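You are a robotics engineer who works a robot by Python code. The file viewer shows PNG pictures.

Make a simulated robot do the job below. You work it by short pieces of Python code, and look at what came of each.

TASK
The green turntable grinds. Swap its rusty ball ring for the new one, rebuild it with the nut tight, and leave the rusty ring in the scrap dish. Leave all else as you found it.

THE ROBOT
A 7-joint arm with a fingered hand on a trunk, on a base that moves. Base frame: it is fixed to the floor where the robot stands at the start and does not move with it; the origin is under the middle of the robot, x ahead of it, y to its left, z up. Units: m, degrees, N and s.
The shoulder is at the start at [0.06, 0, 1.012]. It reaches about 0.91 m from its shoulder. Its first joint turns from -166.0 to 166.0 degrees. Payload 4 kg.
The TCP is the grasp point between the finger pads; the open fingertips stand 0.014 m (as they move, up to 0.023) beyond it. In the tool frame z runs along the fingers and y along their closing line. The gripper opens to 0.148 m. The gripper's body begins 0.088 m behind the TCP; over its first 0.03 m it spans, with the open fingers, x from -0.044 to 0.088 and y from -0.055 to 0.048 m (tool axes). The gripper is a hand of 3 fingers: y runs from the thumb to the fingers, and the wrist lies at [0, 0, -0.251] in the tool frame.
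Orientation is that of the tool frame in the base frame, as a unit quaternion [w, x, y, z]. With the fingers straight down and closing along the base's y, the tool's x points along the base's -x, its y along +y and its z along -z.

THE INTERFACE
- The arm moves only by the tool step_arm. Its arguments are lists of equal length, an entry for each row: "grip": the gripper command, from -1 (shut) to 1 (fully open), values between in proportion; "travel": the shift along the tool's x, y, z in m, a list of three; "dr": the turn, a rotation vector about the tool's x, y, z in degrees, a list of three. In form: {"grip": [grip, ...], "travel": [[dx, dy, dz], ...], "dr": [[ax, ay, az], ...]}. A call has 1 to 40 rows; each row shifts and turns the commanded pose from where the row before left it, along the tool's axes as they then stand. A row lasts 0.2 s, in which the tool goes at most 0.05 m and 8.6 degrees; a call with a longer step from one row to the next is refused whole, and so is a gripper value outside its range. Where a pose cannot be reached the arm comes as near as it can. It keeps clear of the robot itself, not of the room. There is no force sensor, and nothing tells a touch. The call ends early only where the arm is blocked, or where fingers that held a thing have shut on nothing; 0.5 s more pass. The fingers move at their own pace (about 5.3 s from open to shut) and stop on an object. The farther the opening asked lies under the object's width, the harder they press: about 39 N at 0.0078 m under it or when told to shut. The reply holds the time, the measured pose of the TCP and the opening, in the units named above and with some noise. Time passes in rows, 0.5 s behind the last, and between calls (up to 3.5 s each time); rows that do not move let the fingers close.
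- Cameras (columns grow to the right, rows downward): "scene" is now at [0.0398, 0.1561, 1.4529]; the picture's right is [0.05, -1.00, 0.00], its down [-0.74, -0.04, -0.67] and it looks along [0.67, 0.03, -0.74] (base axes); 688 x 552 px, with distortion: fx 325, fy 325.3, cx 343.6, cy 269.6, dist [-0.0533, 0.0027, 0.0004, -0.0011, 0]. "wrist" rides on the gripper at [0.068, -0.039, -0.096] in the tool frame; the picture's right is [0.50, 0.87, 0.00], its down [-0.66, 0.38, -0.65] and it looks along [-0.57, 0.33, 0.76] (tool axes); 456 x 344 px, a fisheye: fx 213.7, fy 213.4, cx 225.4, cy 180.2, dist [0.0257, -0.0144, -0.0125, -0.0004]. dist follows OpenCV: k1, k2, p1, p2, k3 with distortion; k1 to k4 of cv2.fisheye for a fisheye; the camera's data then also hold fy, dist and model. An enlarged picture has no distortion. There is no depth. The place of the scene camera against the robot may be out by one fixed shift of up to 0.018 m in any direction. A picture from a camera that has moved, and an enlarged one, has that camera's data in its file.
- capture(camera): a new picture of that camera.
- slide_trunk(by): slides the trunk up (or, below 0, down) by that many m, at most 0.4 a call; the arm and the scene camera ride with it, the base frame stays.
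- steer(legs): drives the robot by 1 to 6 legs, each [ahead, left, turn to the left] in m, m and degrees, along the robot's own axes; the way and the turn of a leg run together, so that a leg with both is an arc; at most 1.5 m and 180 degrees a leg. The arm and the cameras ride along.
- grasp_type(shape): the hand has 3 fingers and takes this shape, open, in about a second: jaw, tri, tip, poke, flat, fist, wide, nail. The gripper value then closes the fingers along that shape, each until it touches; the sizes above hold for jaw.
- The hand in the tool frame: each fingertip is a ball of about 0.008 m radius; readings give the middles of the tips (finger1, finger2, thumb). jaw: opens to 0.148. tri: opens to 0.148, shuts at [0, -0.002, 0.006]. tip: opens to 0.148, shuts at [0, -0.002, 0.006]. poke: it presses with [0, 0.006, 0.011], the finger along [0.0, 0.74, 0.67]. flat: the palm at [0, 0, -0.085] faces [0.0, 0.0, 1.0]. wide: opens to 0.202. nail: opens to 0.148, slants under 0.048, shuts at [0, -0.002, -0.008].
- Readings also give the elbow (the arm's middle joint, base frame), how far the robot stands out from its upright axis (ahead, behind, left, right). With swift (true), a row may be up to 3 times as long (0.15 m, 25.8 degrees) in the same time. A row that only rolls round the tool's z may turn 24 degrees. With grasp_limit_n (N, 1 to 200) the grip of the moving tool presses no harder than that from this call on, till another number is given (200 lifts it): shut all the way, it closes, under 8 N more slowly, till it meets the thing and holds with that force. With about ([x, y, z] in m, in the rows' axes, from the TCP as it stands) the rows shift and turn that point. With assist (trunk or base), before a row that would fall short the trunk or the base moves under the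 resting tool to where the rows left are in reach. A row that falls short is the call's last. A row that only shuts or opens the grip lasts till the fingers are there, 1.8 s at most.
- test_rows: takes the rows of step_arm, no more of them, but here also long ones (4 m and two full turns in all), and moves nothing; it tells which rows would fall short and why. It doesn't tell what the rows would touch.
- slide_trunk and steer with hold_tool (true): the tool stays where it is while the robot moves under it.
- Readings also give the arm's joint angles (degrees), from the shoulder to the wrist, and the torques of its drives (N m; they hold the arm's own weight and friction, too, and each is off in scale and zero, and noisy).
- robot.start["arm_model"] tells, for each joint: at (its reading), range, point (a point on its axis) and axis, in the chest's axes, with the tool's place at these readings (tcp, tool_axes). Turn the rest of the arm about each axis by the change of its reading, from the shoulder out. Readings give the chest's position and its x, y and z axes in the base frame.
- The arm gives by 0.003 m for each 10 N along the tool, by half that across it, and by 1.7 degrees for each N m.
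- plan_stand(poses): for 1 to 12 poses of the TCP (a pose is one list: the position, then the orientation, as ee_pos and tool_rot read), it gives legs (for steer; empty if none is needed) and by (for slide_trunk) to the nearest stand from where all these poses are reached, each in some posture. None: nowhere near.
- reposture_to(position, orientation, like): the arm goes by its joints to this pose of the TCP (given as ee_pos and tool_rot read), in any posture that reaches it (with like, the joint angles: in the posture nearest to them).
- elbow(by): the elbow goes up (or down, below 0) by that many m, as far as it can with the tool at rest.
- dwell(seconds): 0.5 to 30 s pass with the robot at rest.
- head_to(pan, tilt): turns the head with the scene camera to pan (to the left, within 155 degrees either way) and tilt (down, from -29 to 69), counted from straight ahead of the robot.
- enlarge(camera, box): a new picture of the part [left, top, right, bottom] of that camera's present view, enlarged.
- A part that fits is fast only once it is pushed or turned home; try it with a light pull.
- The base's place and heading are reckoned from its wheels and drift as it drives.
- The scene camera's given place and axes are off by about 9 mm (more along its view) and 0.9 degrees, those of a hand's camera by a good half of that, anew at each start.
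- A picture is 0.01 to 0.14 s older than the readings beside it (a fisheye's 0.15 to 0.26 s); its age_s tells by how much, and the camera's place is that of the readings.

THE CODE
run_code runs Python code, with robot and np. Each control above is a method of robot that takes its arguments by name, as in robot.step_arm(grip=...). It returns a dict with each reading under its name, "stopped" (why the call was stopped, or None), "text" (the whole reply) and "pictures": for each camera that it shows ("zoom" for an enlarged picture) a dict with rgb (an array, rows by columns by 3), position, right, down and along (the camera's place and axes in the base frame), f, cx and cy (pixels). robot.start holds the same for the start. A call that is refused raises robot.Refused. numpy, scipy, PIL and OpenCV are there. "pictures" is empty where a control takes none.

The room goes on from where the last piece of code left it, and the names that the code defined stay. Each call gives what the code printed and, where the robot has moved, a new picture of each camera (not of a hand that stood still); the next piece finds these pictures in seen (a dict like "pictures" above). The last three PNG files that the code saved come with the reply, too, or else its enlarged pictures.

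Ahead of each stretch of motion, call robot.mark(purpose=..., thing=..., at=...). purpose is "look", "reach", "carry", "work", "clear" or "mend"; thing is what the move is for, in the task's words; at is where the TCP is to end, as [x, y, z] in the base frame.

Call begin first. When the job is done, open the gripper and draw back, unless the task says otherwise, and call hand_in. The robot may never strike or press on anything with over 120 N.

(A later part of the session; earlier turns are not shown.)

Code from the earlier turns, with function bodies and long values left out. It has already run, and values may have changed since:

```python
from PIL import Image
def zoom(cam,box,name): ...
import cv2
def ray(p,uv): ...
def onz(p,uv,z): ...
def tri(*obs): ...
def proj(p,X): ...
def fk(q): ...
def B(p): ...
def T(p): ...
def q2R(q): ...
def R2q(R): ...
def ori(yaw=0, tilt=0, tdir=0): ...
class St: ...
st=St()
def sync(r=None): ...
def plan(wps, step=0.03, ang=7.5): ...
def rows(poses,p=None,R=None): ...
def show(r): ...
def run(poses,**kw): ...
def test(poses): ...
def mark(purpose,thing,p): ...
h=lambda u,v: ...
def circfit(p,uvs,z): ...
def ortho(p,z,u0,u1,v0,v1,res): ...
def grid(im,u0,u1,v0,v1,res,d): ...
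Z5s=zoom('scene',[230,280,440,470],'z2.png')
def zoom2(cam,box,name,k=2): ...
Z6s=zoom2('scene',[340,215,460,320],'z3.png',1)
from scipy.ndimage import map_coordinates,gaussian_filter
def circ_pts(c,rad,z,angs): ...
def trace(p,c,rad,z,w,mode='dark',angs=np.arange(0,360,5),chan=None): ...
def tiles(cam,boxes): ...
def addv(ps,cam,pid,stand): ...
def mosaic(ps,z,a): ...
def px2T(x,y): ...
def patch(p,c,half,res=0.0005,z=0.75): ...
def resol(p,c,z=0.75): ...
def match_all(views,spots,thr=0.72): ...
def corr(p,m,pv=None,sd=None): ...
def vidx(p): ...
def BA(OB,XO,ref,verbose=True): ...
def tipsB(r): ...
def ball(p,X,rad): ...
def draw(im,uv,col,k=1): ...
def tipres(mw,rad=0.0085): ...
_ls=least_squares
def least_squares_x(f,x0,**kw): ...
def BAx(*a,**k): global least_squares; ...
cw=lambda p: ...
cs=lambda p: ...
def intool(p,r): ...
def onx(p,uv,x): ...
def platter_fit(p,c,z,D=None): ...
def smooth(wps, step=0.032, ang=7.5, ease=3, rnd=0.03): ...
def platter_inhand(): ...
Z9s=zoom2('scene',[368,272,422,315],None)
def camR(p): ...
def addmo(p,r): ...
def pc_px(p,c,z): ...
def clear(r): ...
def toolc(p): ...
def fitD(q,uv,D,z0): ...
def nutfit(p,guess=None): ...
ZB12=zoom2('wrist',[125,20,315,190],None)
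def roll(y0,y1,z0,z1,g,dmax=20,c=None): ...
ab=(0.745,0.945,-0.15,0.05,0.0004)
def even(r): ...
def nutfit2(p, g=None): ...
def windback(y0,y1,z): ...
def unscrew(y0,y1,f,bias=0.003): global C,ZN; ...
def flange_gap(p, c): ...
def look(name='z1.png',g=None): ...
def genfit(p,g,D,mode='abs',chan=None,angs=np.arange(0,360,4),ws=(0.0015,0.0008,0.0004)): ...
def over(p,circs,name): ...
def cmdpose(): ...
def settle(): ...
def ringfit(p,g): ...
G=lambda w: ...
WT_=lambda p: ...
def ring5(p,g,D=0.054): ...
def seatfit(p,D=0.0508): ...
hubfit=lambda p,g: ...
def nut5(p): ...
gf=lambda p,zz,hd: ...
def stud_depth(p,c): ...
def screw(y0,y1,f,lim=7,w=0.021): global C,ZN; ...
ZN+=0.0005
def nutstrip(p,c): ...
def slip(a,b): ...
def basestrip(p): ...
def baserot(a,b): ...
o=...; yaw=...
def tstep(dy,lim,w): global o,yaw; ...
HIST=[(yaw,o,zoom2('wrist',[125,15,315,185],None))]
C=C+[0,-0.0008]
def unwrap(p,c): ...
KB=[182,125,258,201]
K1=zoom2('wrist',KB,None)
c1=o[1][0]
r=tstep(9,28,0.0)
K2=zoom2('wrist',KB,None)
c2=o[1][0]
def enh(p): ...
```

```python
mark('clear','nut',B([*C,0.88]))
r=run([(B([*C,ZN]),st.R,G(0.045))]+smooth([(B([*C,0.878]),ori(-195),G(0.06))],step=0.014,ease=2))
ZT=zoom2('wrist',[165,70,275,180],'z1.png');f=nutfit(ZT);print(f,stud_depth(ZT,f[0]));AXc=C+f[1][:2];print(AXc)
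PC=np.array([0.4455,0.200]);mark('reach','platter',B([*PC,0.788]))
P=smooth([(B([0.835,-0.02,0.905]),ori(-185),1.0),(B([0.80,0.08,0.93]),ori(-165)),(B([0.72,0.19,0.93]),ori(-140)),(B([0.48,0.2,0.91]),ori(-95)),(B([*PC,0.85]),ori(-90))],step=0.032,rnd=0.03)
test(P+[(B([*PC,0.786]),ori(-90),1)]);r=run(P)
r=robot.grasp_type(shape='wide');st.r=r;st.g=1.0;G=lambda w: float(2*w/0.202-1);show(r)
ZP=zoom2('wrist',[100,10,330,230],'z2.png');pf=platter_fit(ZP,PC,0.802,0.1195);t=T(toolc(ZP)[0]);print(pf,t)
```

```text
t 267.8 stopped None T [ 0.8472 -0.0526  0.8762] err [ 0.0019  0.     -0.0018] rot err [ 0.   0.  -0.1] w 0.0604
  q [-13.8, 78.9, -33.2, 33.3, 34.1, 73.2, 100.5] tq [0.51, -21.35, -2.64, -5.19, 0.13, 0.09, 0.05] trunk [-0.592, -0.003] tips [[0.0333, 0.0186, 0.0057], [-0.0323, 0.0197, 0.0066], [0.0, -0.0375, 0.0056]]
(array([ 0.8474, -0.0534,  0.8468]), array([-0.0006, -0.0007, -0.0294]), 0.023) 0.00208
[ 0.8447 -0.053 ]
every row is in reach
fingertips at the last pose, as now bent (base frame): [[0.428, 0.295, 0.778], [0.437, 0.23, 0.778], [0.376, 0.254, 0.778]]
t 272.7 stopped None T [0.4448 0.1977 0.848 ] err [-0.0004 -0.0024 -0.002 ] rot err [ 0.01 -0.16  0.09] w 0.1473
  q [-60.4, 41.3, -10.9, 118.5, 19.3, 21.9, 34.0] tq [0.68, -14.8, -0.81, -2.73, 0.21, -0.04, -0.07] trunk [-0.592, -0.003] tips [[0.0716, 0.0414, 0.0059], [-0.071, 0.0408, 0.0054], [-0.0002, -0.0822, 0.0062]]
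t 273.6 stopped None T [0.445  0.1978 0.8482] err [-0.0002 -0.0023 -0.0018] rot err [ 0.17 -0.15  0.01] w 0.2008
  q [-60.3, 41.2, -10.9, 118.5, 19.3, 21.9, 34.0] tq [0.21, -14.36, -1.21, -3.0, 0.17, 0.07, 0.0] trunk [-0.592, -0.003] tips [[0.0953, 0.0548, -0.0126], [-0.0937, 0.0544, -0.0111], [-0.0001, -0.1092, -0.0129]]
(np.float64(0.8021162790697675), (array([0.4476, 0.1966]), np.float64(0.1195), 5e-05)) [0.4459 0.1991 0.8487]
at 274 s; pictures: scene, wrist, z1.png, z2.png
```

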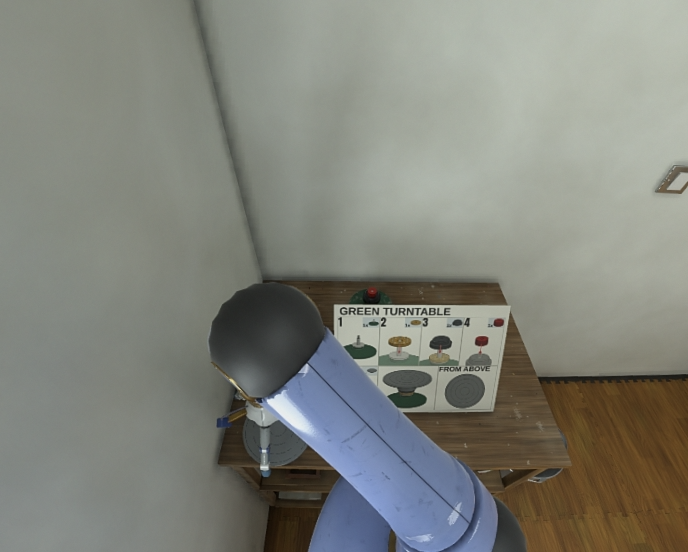

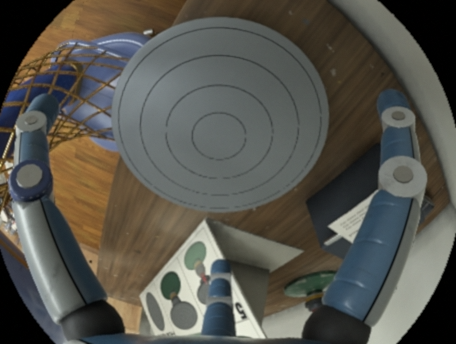

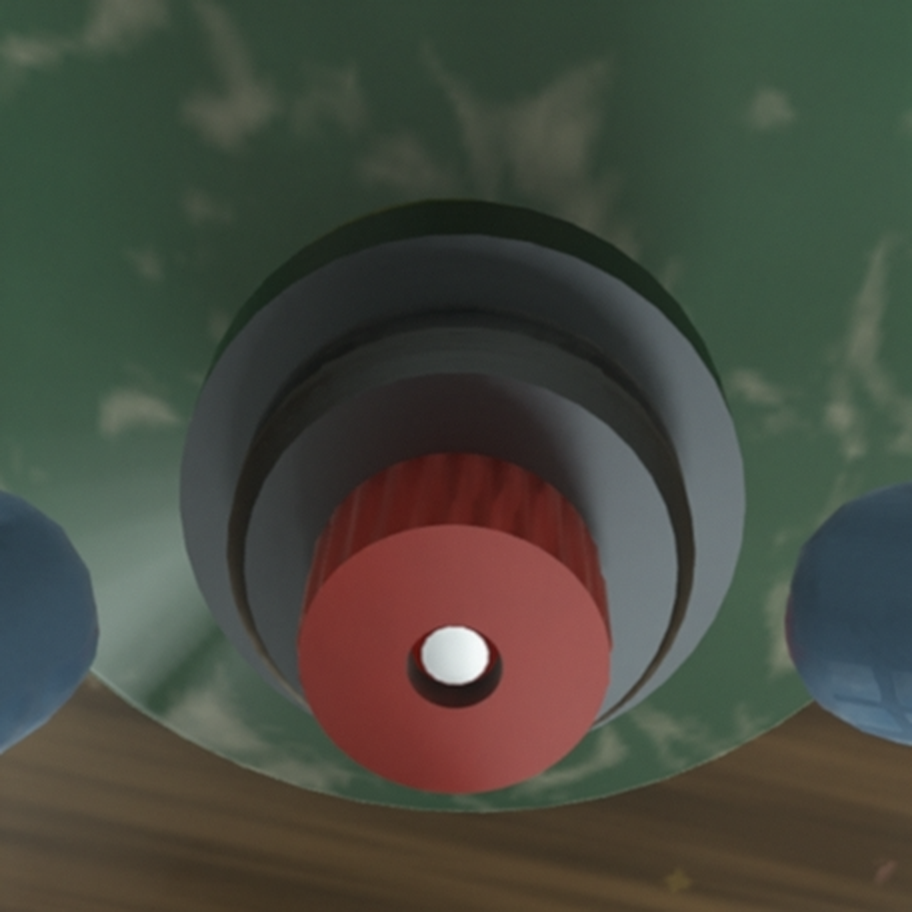

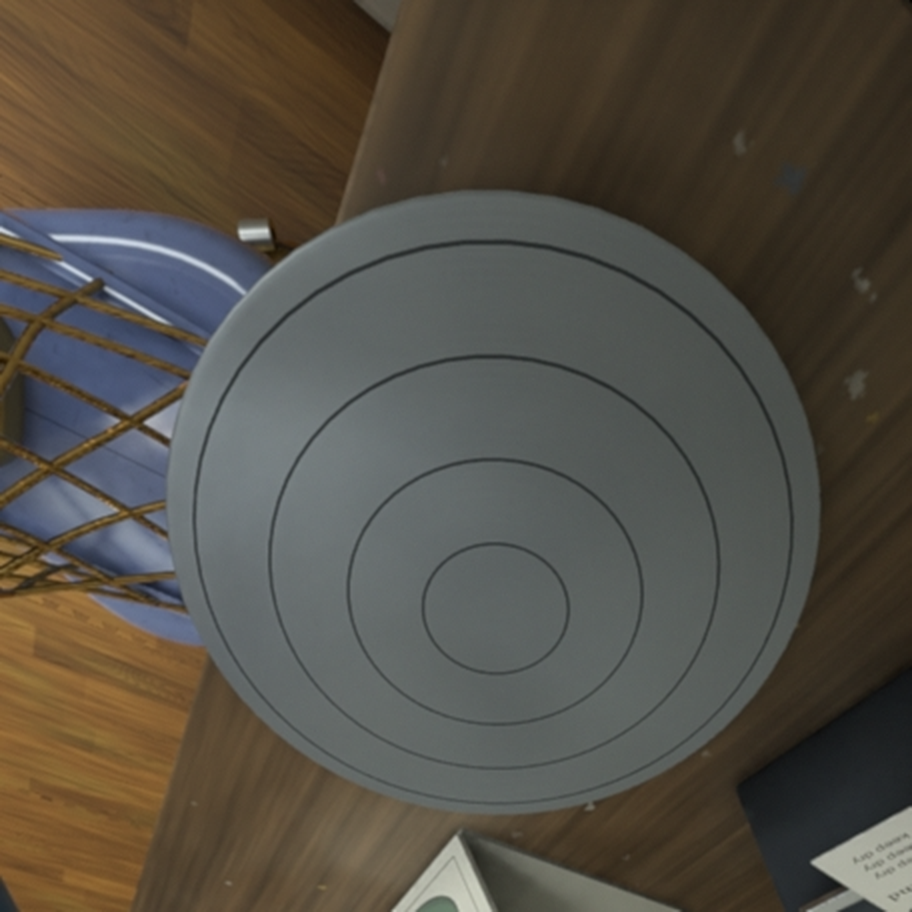

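```python
ZTs=zoom2('scene',[343,272,397,315],'z3.png',1)
PC=PC+pf[1][0]-t[:2];zg=0.85+pf[0]-t[2]-0.0158
r=run(smooth([(B([*PC,0.83]),ori(-90),0.9),(B([*PC,zg]),ori(-90))],step=0.014,ease=2,rnd=0.01))
def platter_inhand(dz=0.0145):
    z=zoom2('wrist',[95,50,345,265],None);e=T(toolc(z)[0])
    q=cw(z);uv=trace(q,e[:2],0.0597,e[2]+dz,0.007)
    rays=np.array([ray(q,u)[1] for u in uv]);o=q['position']
    def f(x):
        n=np.array([x[3],x[4],1.]);c=x[:3];X=o+rays*(((c-o)@n)/(rays@n))[:,None];return np.linalg.norm(X-c,axis=1)-0.05975
    s=_ls(f,np.r_[B(e+[0,0,dz]),0,0],loss='soft_l1',f_scale=1e-4).x
    return T(s[:3])-e,np.degrees(T([s[3],s[4],0])[:2]),T(s[:3])
d0=platter_inhand();print(d0)
if np.linalg.norm(d0[0][:2])<0.004:
    PC=PC+d0[0][:2]
    r=run([(B([*PC,zg]),st.R,0.85),(B([*PC,zg]),st.R,-1)],grasp_limit_n=25);print(platter_inhand())
    mark('carry','platter',B([*AXc,0.85]))
    r=run(plan([(B([*PC,zg+0.012]),None,None,0.004)]));print(platter_inhand())
Image.fromarray(ZTs['rgb']).save('z3.png')
```

```text
t 275.2 stopped None T [0.4472 0.1959 0.7866] err [ 0.0002 -0.0015 -0.001 ] rot err [ 0.01 -0.16  0.01] w 0.1907
  q [-56.6, 50.9, -6.8, 115.6, 20.9, 14.6, 31.8] tq [0.69, -16.22, -0.66, -2.05, 0.19, 0.02, -0.06] trunk [-0.592, -0.003] tips [[0.0903, 0.0512, -0.0076], [-0.0903, 0.0516, -0.0086], [0.0, -0.1035, -0.0089]]
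(array([0.0003, 0.0002, 0.0123]), array([ 0.1153, -0.2916]), array([0.4488, 0.1973, 0.7982]))
t 276.9 stopped None T [0.4478 0.1964 0.7876] err [ 0.0005 -0.0012 -0.    ] rot err [ 0.09 -0.08  0.25] w 0.1727
  q [-56.2, 50.7, -6.6, 115.8, 20.8, 14.5, 31.6] tq [0.65, -14.56, -0.47, -2.75, 0.23, -0.04, 0.01] trunk [-0.592, -0.003] tips [[0.0781, 0.0452, -0.0002], [-0.0774, 0.0439, 0.0012], [-0.0003, -0.0915, -0.0011]]
(array([0.0002, 0.0003, 0.0147]), array([ 0.2178, -0.1873]), array([0.4481, 0.1964, 0.8023]))
t 278.0 stopped None T [0.4481 0.196  0.7981] err [ 0.0008 -0.0015 -0.0015] rot err [ 0.01 -0.16  0.09] w 0.1711
  q [-57.0, 49.0, -7.4, 116.3, 20.6, 15.8, 32.1] tq [-0.09, -17.43, -1.21, -2.92, 0.15, 0.13, 0.02] trunk [-0.592, -0.003] tips [[0.0784, 0.045, -0.001], [-0.0774, 0.0439, 0.0012], [0.0005, -0.0924, -0.0005]]
(array([0.0002, 0.0004, 0.014 ]), array([-0.2303,  0.0609]), array([0.4485, 0.1973, 0.8115]))
at 278 s; pictures: scene, wrist, z3.png
```

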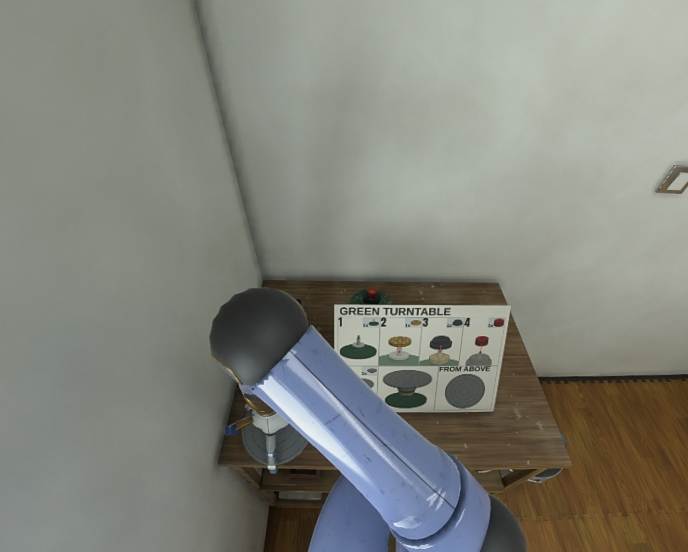

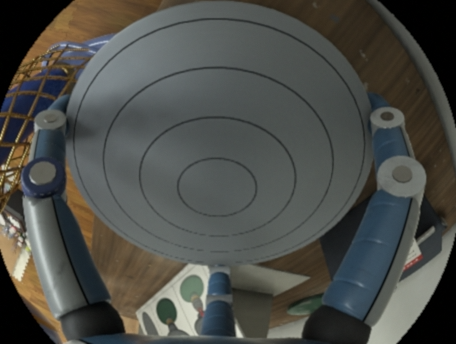

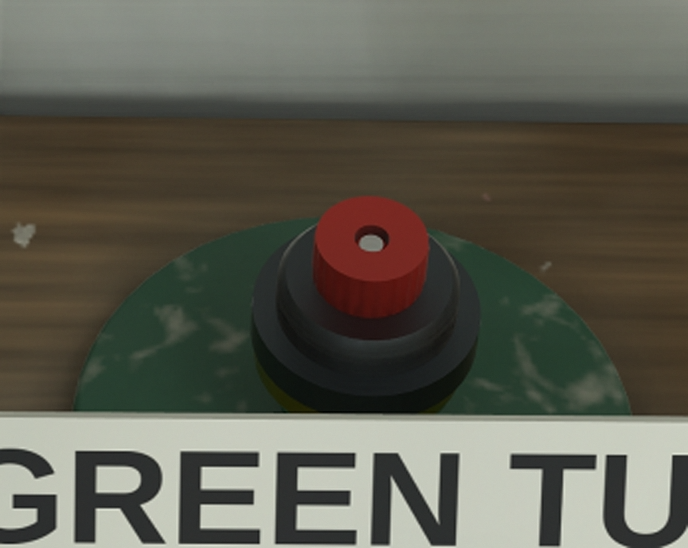

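```python
CP=np.array([0.8451,-0.053])
P=smooth([(B([*PC,0.93]),None),(B([0.47,0.2,1.035]),None),(B([0.60,0.14,1.097]),None),(B([0.77,0.05,1.097]),None),(B([0.815,-0.01,1.03]),None),(B([*CP,0.925]),None),(B([*CP,0.89]),None)],step=0.03,rnd=0.02)
print(len(P));test(P+[(B([*CP,0.846]),st.R,-1)])
r=run(P+[P[-1]]);d1=platter_inhand(0.012);print(d1,clear(r))
```

```text
31
every row is in reach
fingertips at the last pose, as now bent (base frame): [[0.879, 0.151, 0.845], [0.9, -0.004, 0.843], [0.754, 0.053, 0.845]]
t 284.9 stopped None T [ 0.8462 -0.053   0.8887] err [ 0.0011  0.0002 -0.0013] rot err [ 0.01 -0.16  0.09] w 0.1694
  q [-10.2, 75.4, -18.4, 34.7, 18.8, 71.5, -0.8] tq [-0.17, -25.59, -1.41, -7.65, 0.24, 0.02, -0.04] trunk [-0.592, -0.003] tips [[0.0784, 0.045, -0.001], [-0.0774, 0.0439, 0.0012], [0.0005, -0.0924, -0.0005]]
(array([0.0001, 0.0004, 0.0141]), array([-0.1104, -0.0381]), array([ 0.8477, -0.0529,  0.9016])) 0.133
at 285 s; pictures: scene, wrist, 446_zoom.png
```

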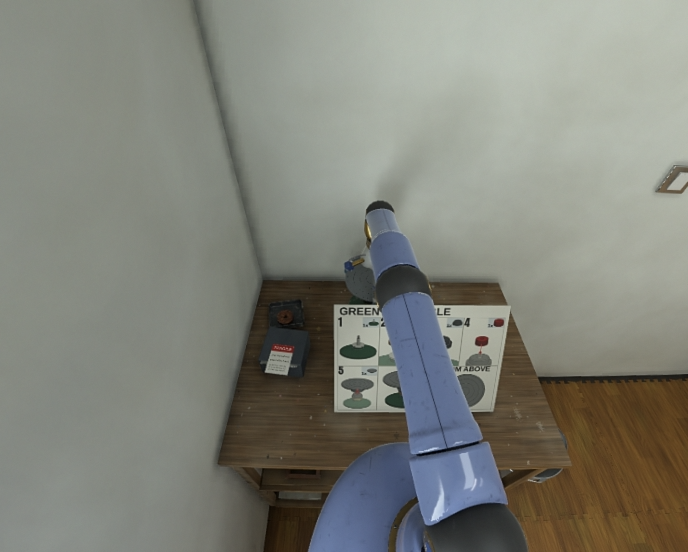

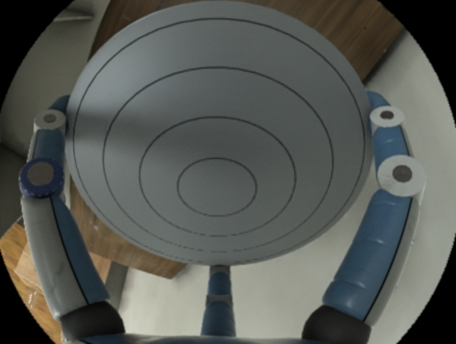

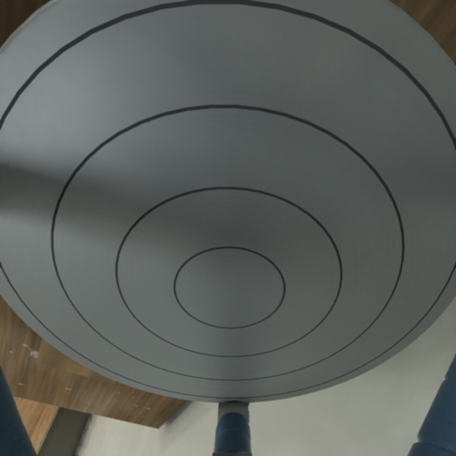

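```python
r=run(plan([(B([*CP,0.868]),None,None,0.006),(B([*CP,0.855]),None,None,0.0025)]));d1=platter_inhand();print(d1)
if r['ee_pos'][2]<0.856 and d1[0][2]<0.0155:
    r=run(plan([(B([*CP,0.845]),None,None,0.002)]));print(platter_inhand())
```

```text
t 287.4 stopped None T [ 0.8475 -0.0537  0.8529] err [ 0.0025 -0.0004 -0.0021] rot err [-0.15 -0.17  0.09] w 0.1696
  q [-9.8, 79.3, -18.0, 32.9, 18.8, 69.3, -0.5] tq [-0.51, -25.29, -1.27, -6.63, 0.36, 0.51, -0.05] trunk [-0.592, -0.003] tips [[0.0784, 0.045, -0.001], [-0.0774, 0.0439, 0.0012], [-0.0006, -0.0913, -0.002]]
(array([0.0005, 0.0003, 0.0141]), array([-0.0496,  0.0737]), array([ 0.8489, -0.0535,  0.8666]))
t 288.9 stopped None T [ 0.8472 -0.0533  0.8465] err [ 0.0022 -0.      0.0015] rot err [0.   0.   0.09] w 0.1697
  q [-9.5, 80.7, -17.8, 31.2, 18.8, 69.6, -0.3] tq [0.08, -19.74, -1.08, -5.09, 0.27, 0.23, 0.0] trunk [-0.592, -0.003] tips [[0.0784, 0.045, -0.001], [-0.077, 0.046, -0.0001], [0.0001, -0.0911, -0.0003]]
(array([0.0008, 0.0001, 0.0145]), array([-0.0974, -0.1439]), array([ 0.8485, -0.0537,  0.8615]))
at 289 s; pictures: scene, wrist, 449_zoom.png, 451_zoom.png
```

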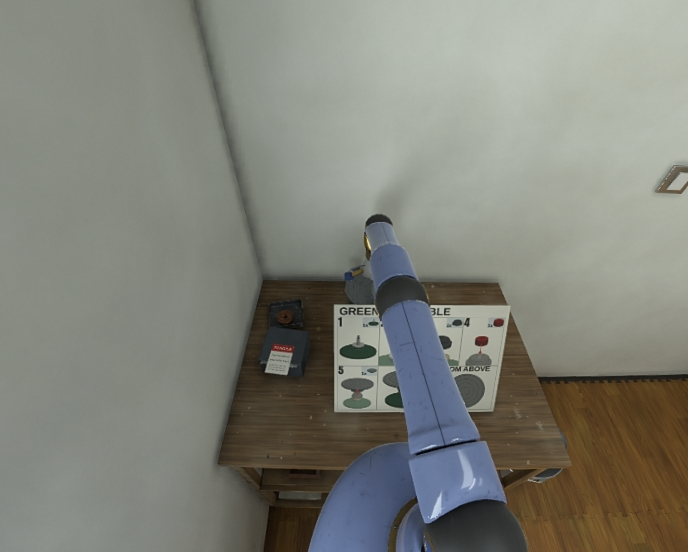

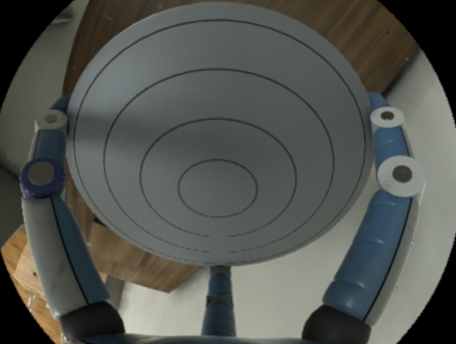

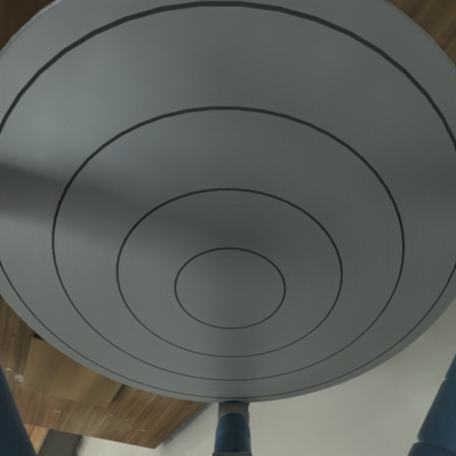

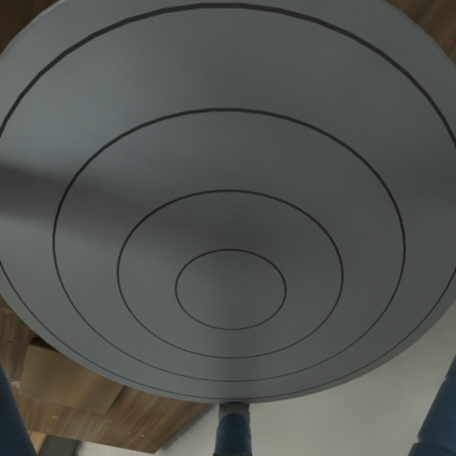

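```python
mark('work','platter',B([*CP,0.846]))
def tabref(): return zoom2('wrist',[70,200,190,290],None)
t0_=tabref()
r=run([(B([*CP,zz]),st.R,-1) for zz in (0.843,0.841,0.840,0.840)]);print(platter_inhand());t1_=tabref()
r=run([(B([*CP,zz]),st.R,-1) for zz in (0.844,0.848,0.850,0.8515,0.8515)]);print(platter_inhand());t2_=tabref()
def sh(a,b):
    A=cv2.cvtColor(a['rgb'],cv2.COLOR_RGB2GRAY).astype(np.float32);Bq=cv2.cvtColor(b['rgb'],cv2.COLOR_RGB2GRAY).astype(np.float32);n=A.shape[0]
    return cv2.phaseCorrelate(A[n//2:,:300],Bq[n//2:,:300])
print(sh(t0_,t1_),sh(t0_,t2_))
Image.fromarray(np.hstack([t0_['rgb'],t1_['rgb'],t2_['rgb']])).save('z1.png')
```

```text
t 290.2 stopped None T [ 0.8466 -0.0531  0.8455] err [0.0015 0.0001 0.0055] rot err [ 0.01 -0.16  0.09] w 0.1712
  q [-9.5, 80.8, -17.7, 31.2, 18.8, 69.4, -0.4] tq [-0.26, -13.75, -0.55, -1.51, 0.18, 0.38, -0.03] trunk [-0.592, -0.003] tips [[0.0784, 0.045, -0.001], [-0.077, 0.046, -0.0001], [0.0003, -0.0893, -0.0012]]
(array([ 0.0009, -0.    ,  0.0153]), array([-0.1832, -0.1857]), array([ 0.8472, -0.0521,  0.8608]))
t 291.7 stopped None T [ 0.8467 -0.0529  0.8501] err [ 0.0016  0.0003 -0.0014] rot err [-0.08 -0.09  0.09] w 0.1689
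  q [-9.7, 79.9, -17.7, 32.1, 18.7, 69.4, -0.4] tq [0.33, -25.69, -1.8, -7.59, 0.18, 0.04, 0.0] trunk [-0.592, -0.003] tips [[0.078, 0.0455, -0.0008], [-0.077, 0.046, -0.0001], [-0.0006, -0.091, -0.0002]]
(array([ 0.0009, -0.    ,  0.0141]), array([-0.0204,  0.0829]), array([ 0.8493, -0.0535,  0.8649]))
((-0.2940031171349915, 0.1989633780166855), 0.8574781985812717) ((-0.45399429178851847, -0.29565775943808603), 0.7117093187967937)
at 292 s; pictures: scene, wrist, z1.png
```

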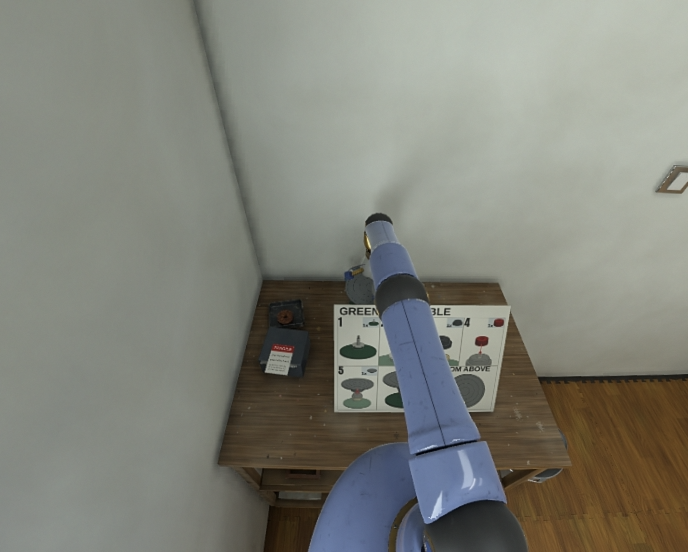

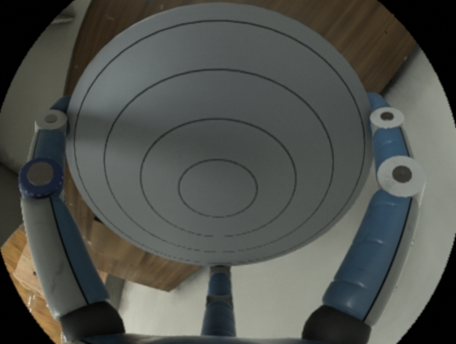

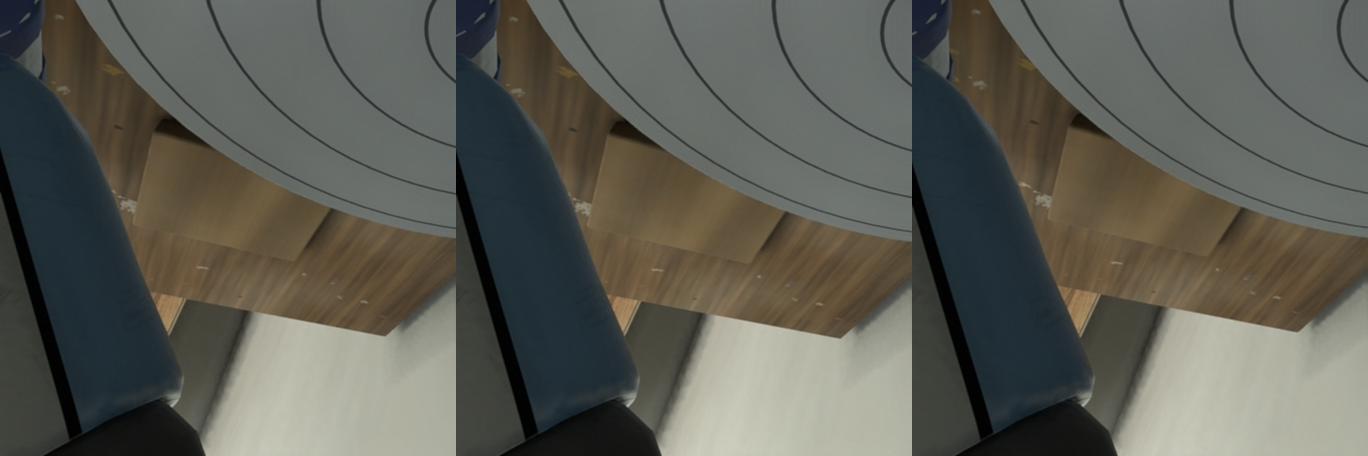

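```python
r=run([(B([*CP,zz]),st.R,-1) for zz in (0.849,0.8465,0.844,0.841,0.838,0.835,0.833,0.833)]);print(platter_inhand())
r=run([(B([*CP,zz]),st.R,-1) for zz in (0.838,0.843,0.845,0.845)]);print(platter_inhand());t3_=tabref()
Image.fromarray(np.hstack([t0_['rgb'],t3_['rgb']])).save('z1.png')
```

```text
t 293.4 stopped None T [ 0.8478 -0.0537  0.8446] err [ 0.0028 -0.0003  0.0116] rot err [ 0.11 -0.4   0.18] w 0.1716
  q [-9.3, 81.2, -17.5, 30.8, 18.7, 69.2, -0.4] tq [-0.58, -6.78, -0.25, 0.71, 0.21, 0.15, 0.13] trunk [-0.592, -0.003] tips [[0.0775, 0.0461, -0.0006], [-0.0766, 0.0436, -0.0012], [-0.0003, -0.09, -0.0012]]
(array([0.0006, 0.0001, 0.0163]), array([-0.0859, -0.0341]), array([ 0.8492, -0.0543,  0.8606]))
t 294.3 stopped None T [ 0.8464 -0.0541  0.8458] err [ 0.0015 -0.0009  0.0008] rot err [ 0.1  -0.24  0.25] w 0.1717
  q [-9.6, 80.2, -17.5, 32.3, 18.6, 68.7, -0.5] tq [-0.25, -20.5, -1.21, -5.1, 0.23, 0.34, 0.06] trunk [-0.592, -0.003] tips [[0.0775, 0.0461, -0.0006], [-0.0766, 0.0436, -0.0012], [-0.0003, -0.09, -0.0012]]
(array([0.0005, 0.0003, 0.0156]), array([ 0.1358, -0.0963]), array([ 0.8481, -0.0528,  0.8608]))
at 294 s; pictures: scene, wrist, z1.png
```

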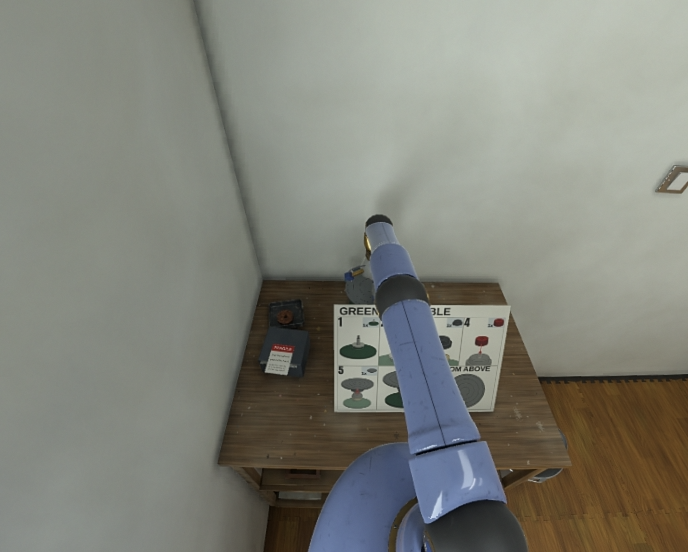

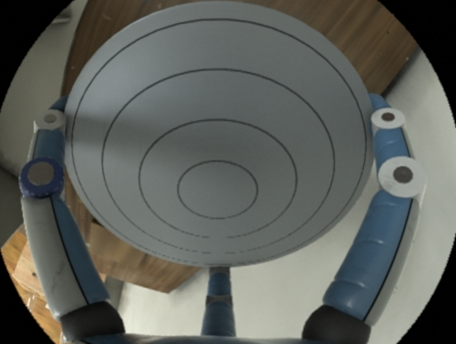

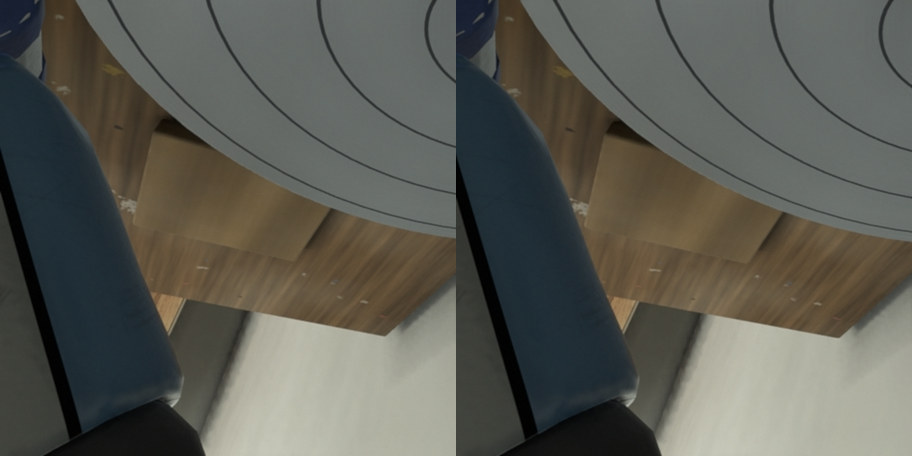

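```python
END=B([0.50,-0.32,1.13]);mark('clear','green turntable',END)
r=run([(B([*CP,0.8462]),st.R,0.95)]+smooth([(B([*CP,0.90]),None,0.95)],step=0.018,ease=2),grasp_limit_n=200)
ZF=zoom2('wrist',[100,10,330,230],None);print(platter_fit(ZF,[0.848,-0.053],0.862,0.1195))
P=smooth([(B([0.82,-0.08,1.03]),ori(-75),1.0),(B([0.77,-0.14,1.11]),ori(-55)),(END,ori(-10))],step=0.04,rnd=0.03)
test(P);r=run(P)
F1=zoom2('scene',[335,255,415,320],'z1.png',1);F2=zoom2('scene',[250,280,350,385],'z2.png',1);F3=zoom2('scene',[210,245,580,480],'z3.png',1)
```

```text
t 296.3 stopped None T [ 0.8455 -0.0538  0.8992] err [ 0.0005 -0.0007 -0.0008] rot err [0.   0.   0.09] w 0.1958
  q [-10.0, 74.4, -17.6, 34.6, 17.7, 72.4, -0.5] tq [0.13, -21.43, -1.26, -6.0, 0.19, 0.1, -0.01] trunk [-0.592, -0.003] tips [[0.0935, 0.0545, -0.0102], [-0.0922, 0.0529, -0.0094], [-0.0003, -0.1061, -0.0118]]
(np.float64(0.8609130434782608), (array([ 0.8489, -0.0535]), np.float64(0.1195), 6e-05))
every row is in reach
fingertips at the last pose, as now bent (base frame): [[0.451, -0.19, 1.138], [0.636, -0.197, 1.137], [0.539, -0.353, 1.14]]
t 300.4 stopped None T [ 0.5003 -0.3205  1.1291] err [ 0.0004 -0.0004 -0.0009] rot err [-0.12 -0.34 -0.05] w 0.202
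  q [14.8, 5.0, -21.1, 111.6, 2.0, 63.4, -116.8] tq [-0.04, -7.75, -0.11, -6.15, 0.04, 0.12, 0.04] trunk [-0.592, -0.003] tips [[0.0963, 0.0562, -0.0118], [-0.0961, 0.055, -0.0113], [0.0008, -0.1086, -0.0141]]
at 300 s; pictures: scene, wrist, z1.png, z2.png, z3.png
```

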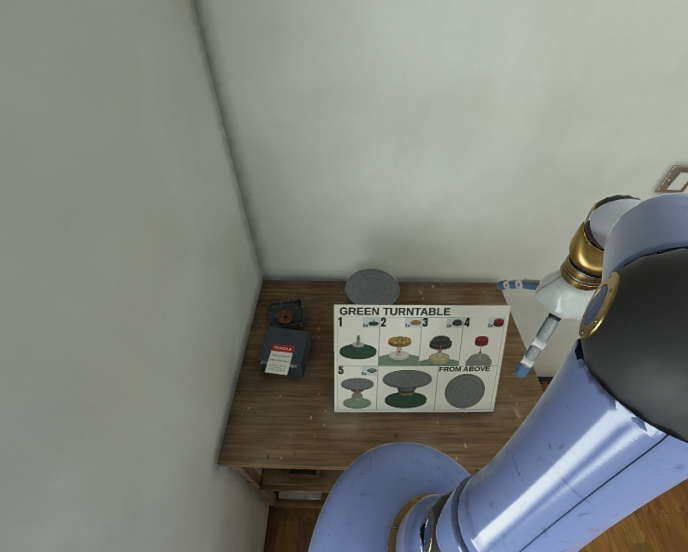

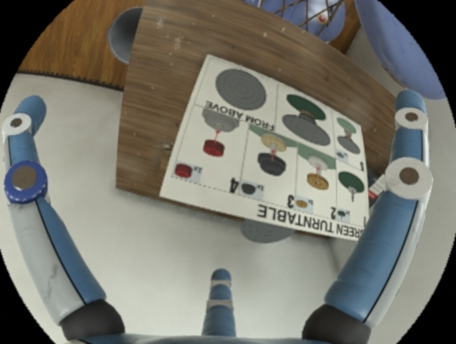

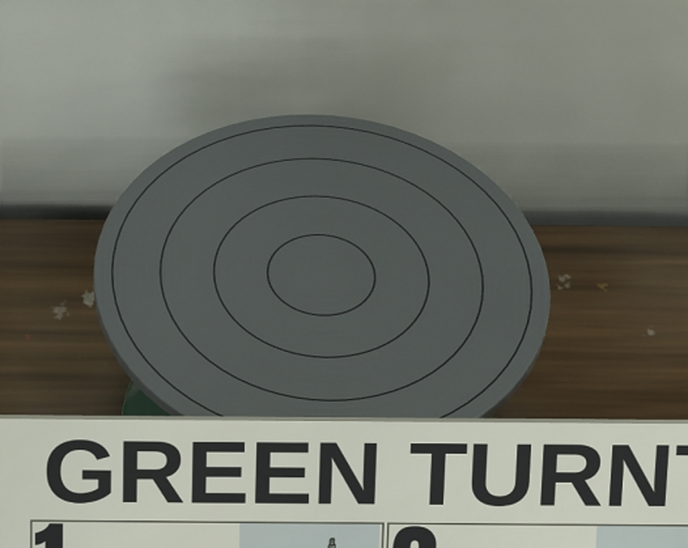

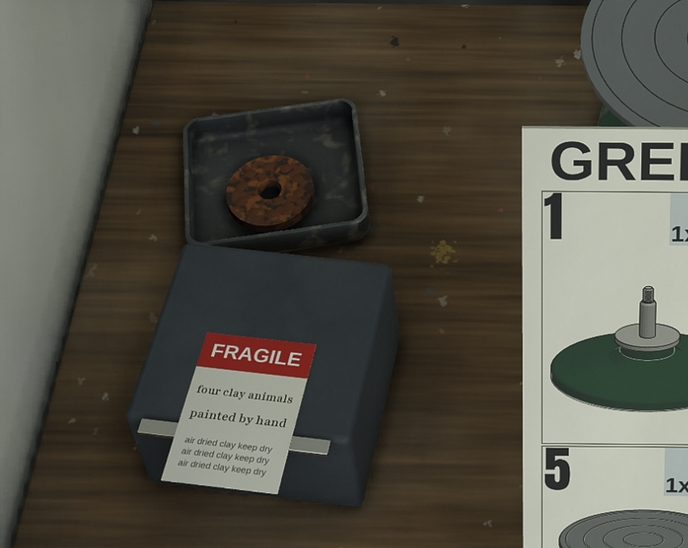

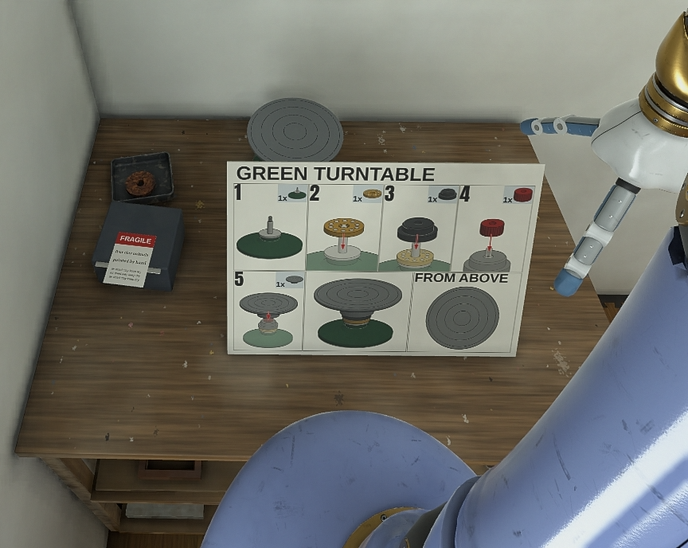

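```python
print('platter then',T(onz(cs(Z6s),(316,374),0.862)),'nut then',T(onz(cs(Z9s),h(670,463),0.8445)))
print('platter now ',T(onz(cs(F1),(321,274),0.862)),'nut now ',T(onz(cs(ZTs),(372,238),0.8445)))
print('board',T(onz(cs(Z5s),(412,337),0.758)),T(onz(cs(F3),(228,355),0.758)))
print('label',T(onz(cs(Z5s),(296,155),0.832)),T(onz(cs(F2),(316,344),0.832)))
```

```text
platter then [ 0.8442 -0.0493  0.862 ] nut then [ 0.8455 -0.049   0.8445]
platter now  [ 0.846  -0.0519  0.862 ] nut now  [ 0.8481 -0.0527  0.8445]
board [0.5022 0.062  0.758 ] [0.5008 0.0617 0.758 ]
label [0.6557 0.1762 0.832 ] [0.6546 0.1752 0.832 ]
at 300 s; pictures: none, as the robot has not moved
```

Request:
hand_in()

```text
Handed in.
```

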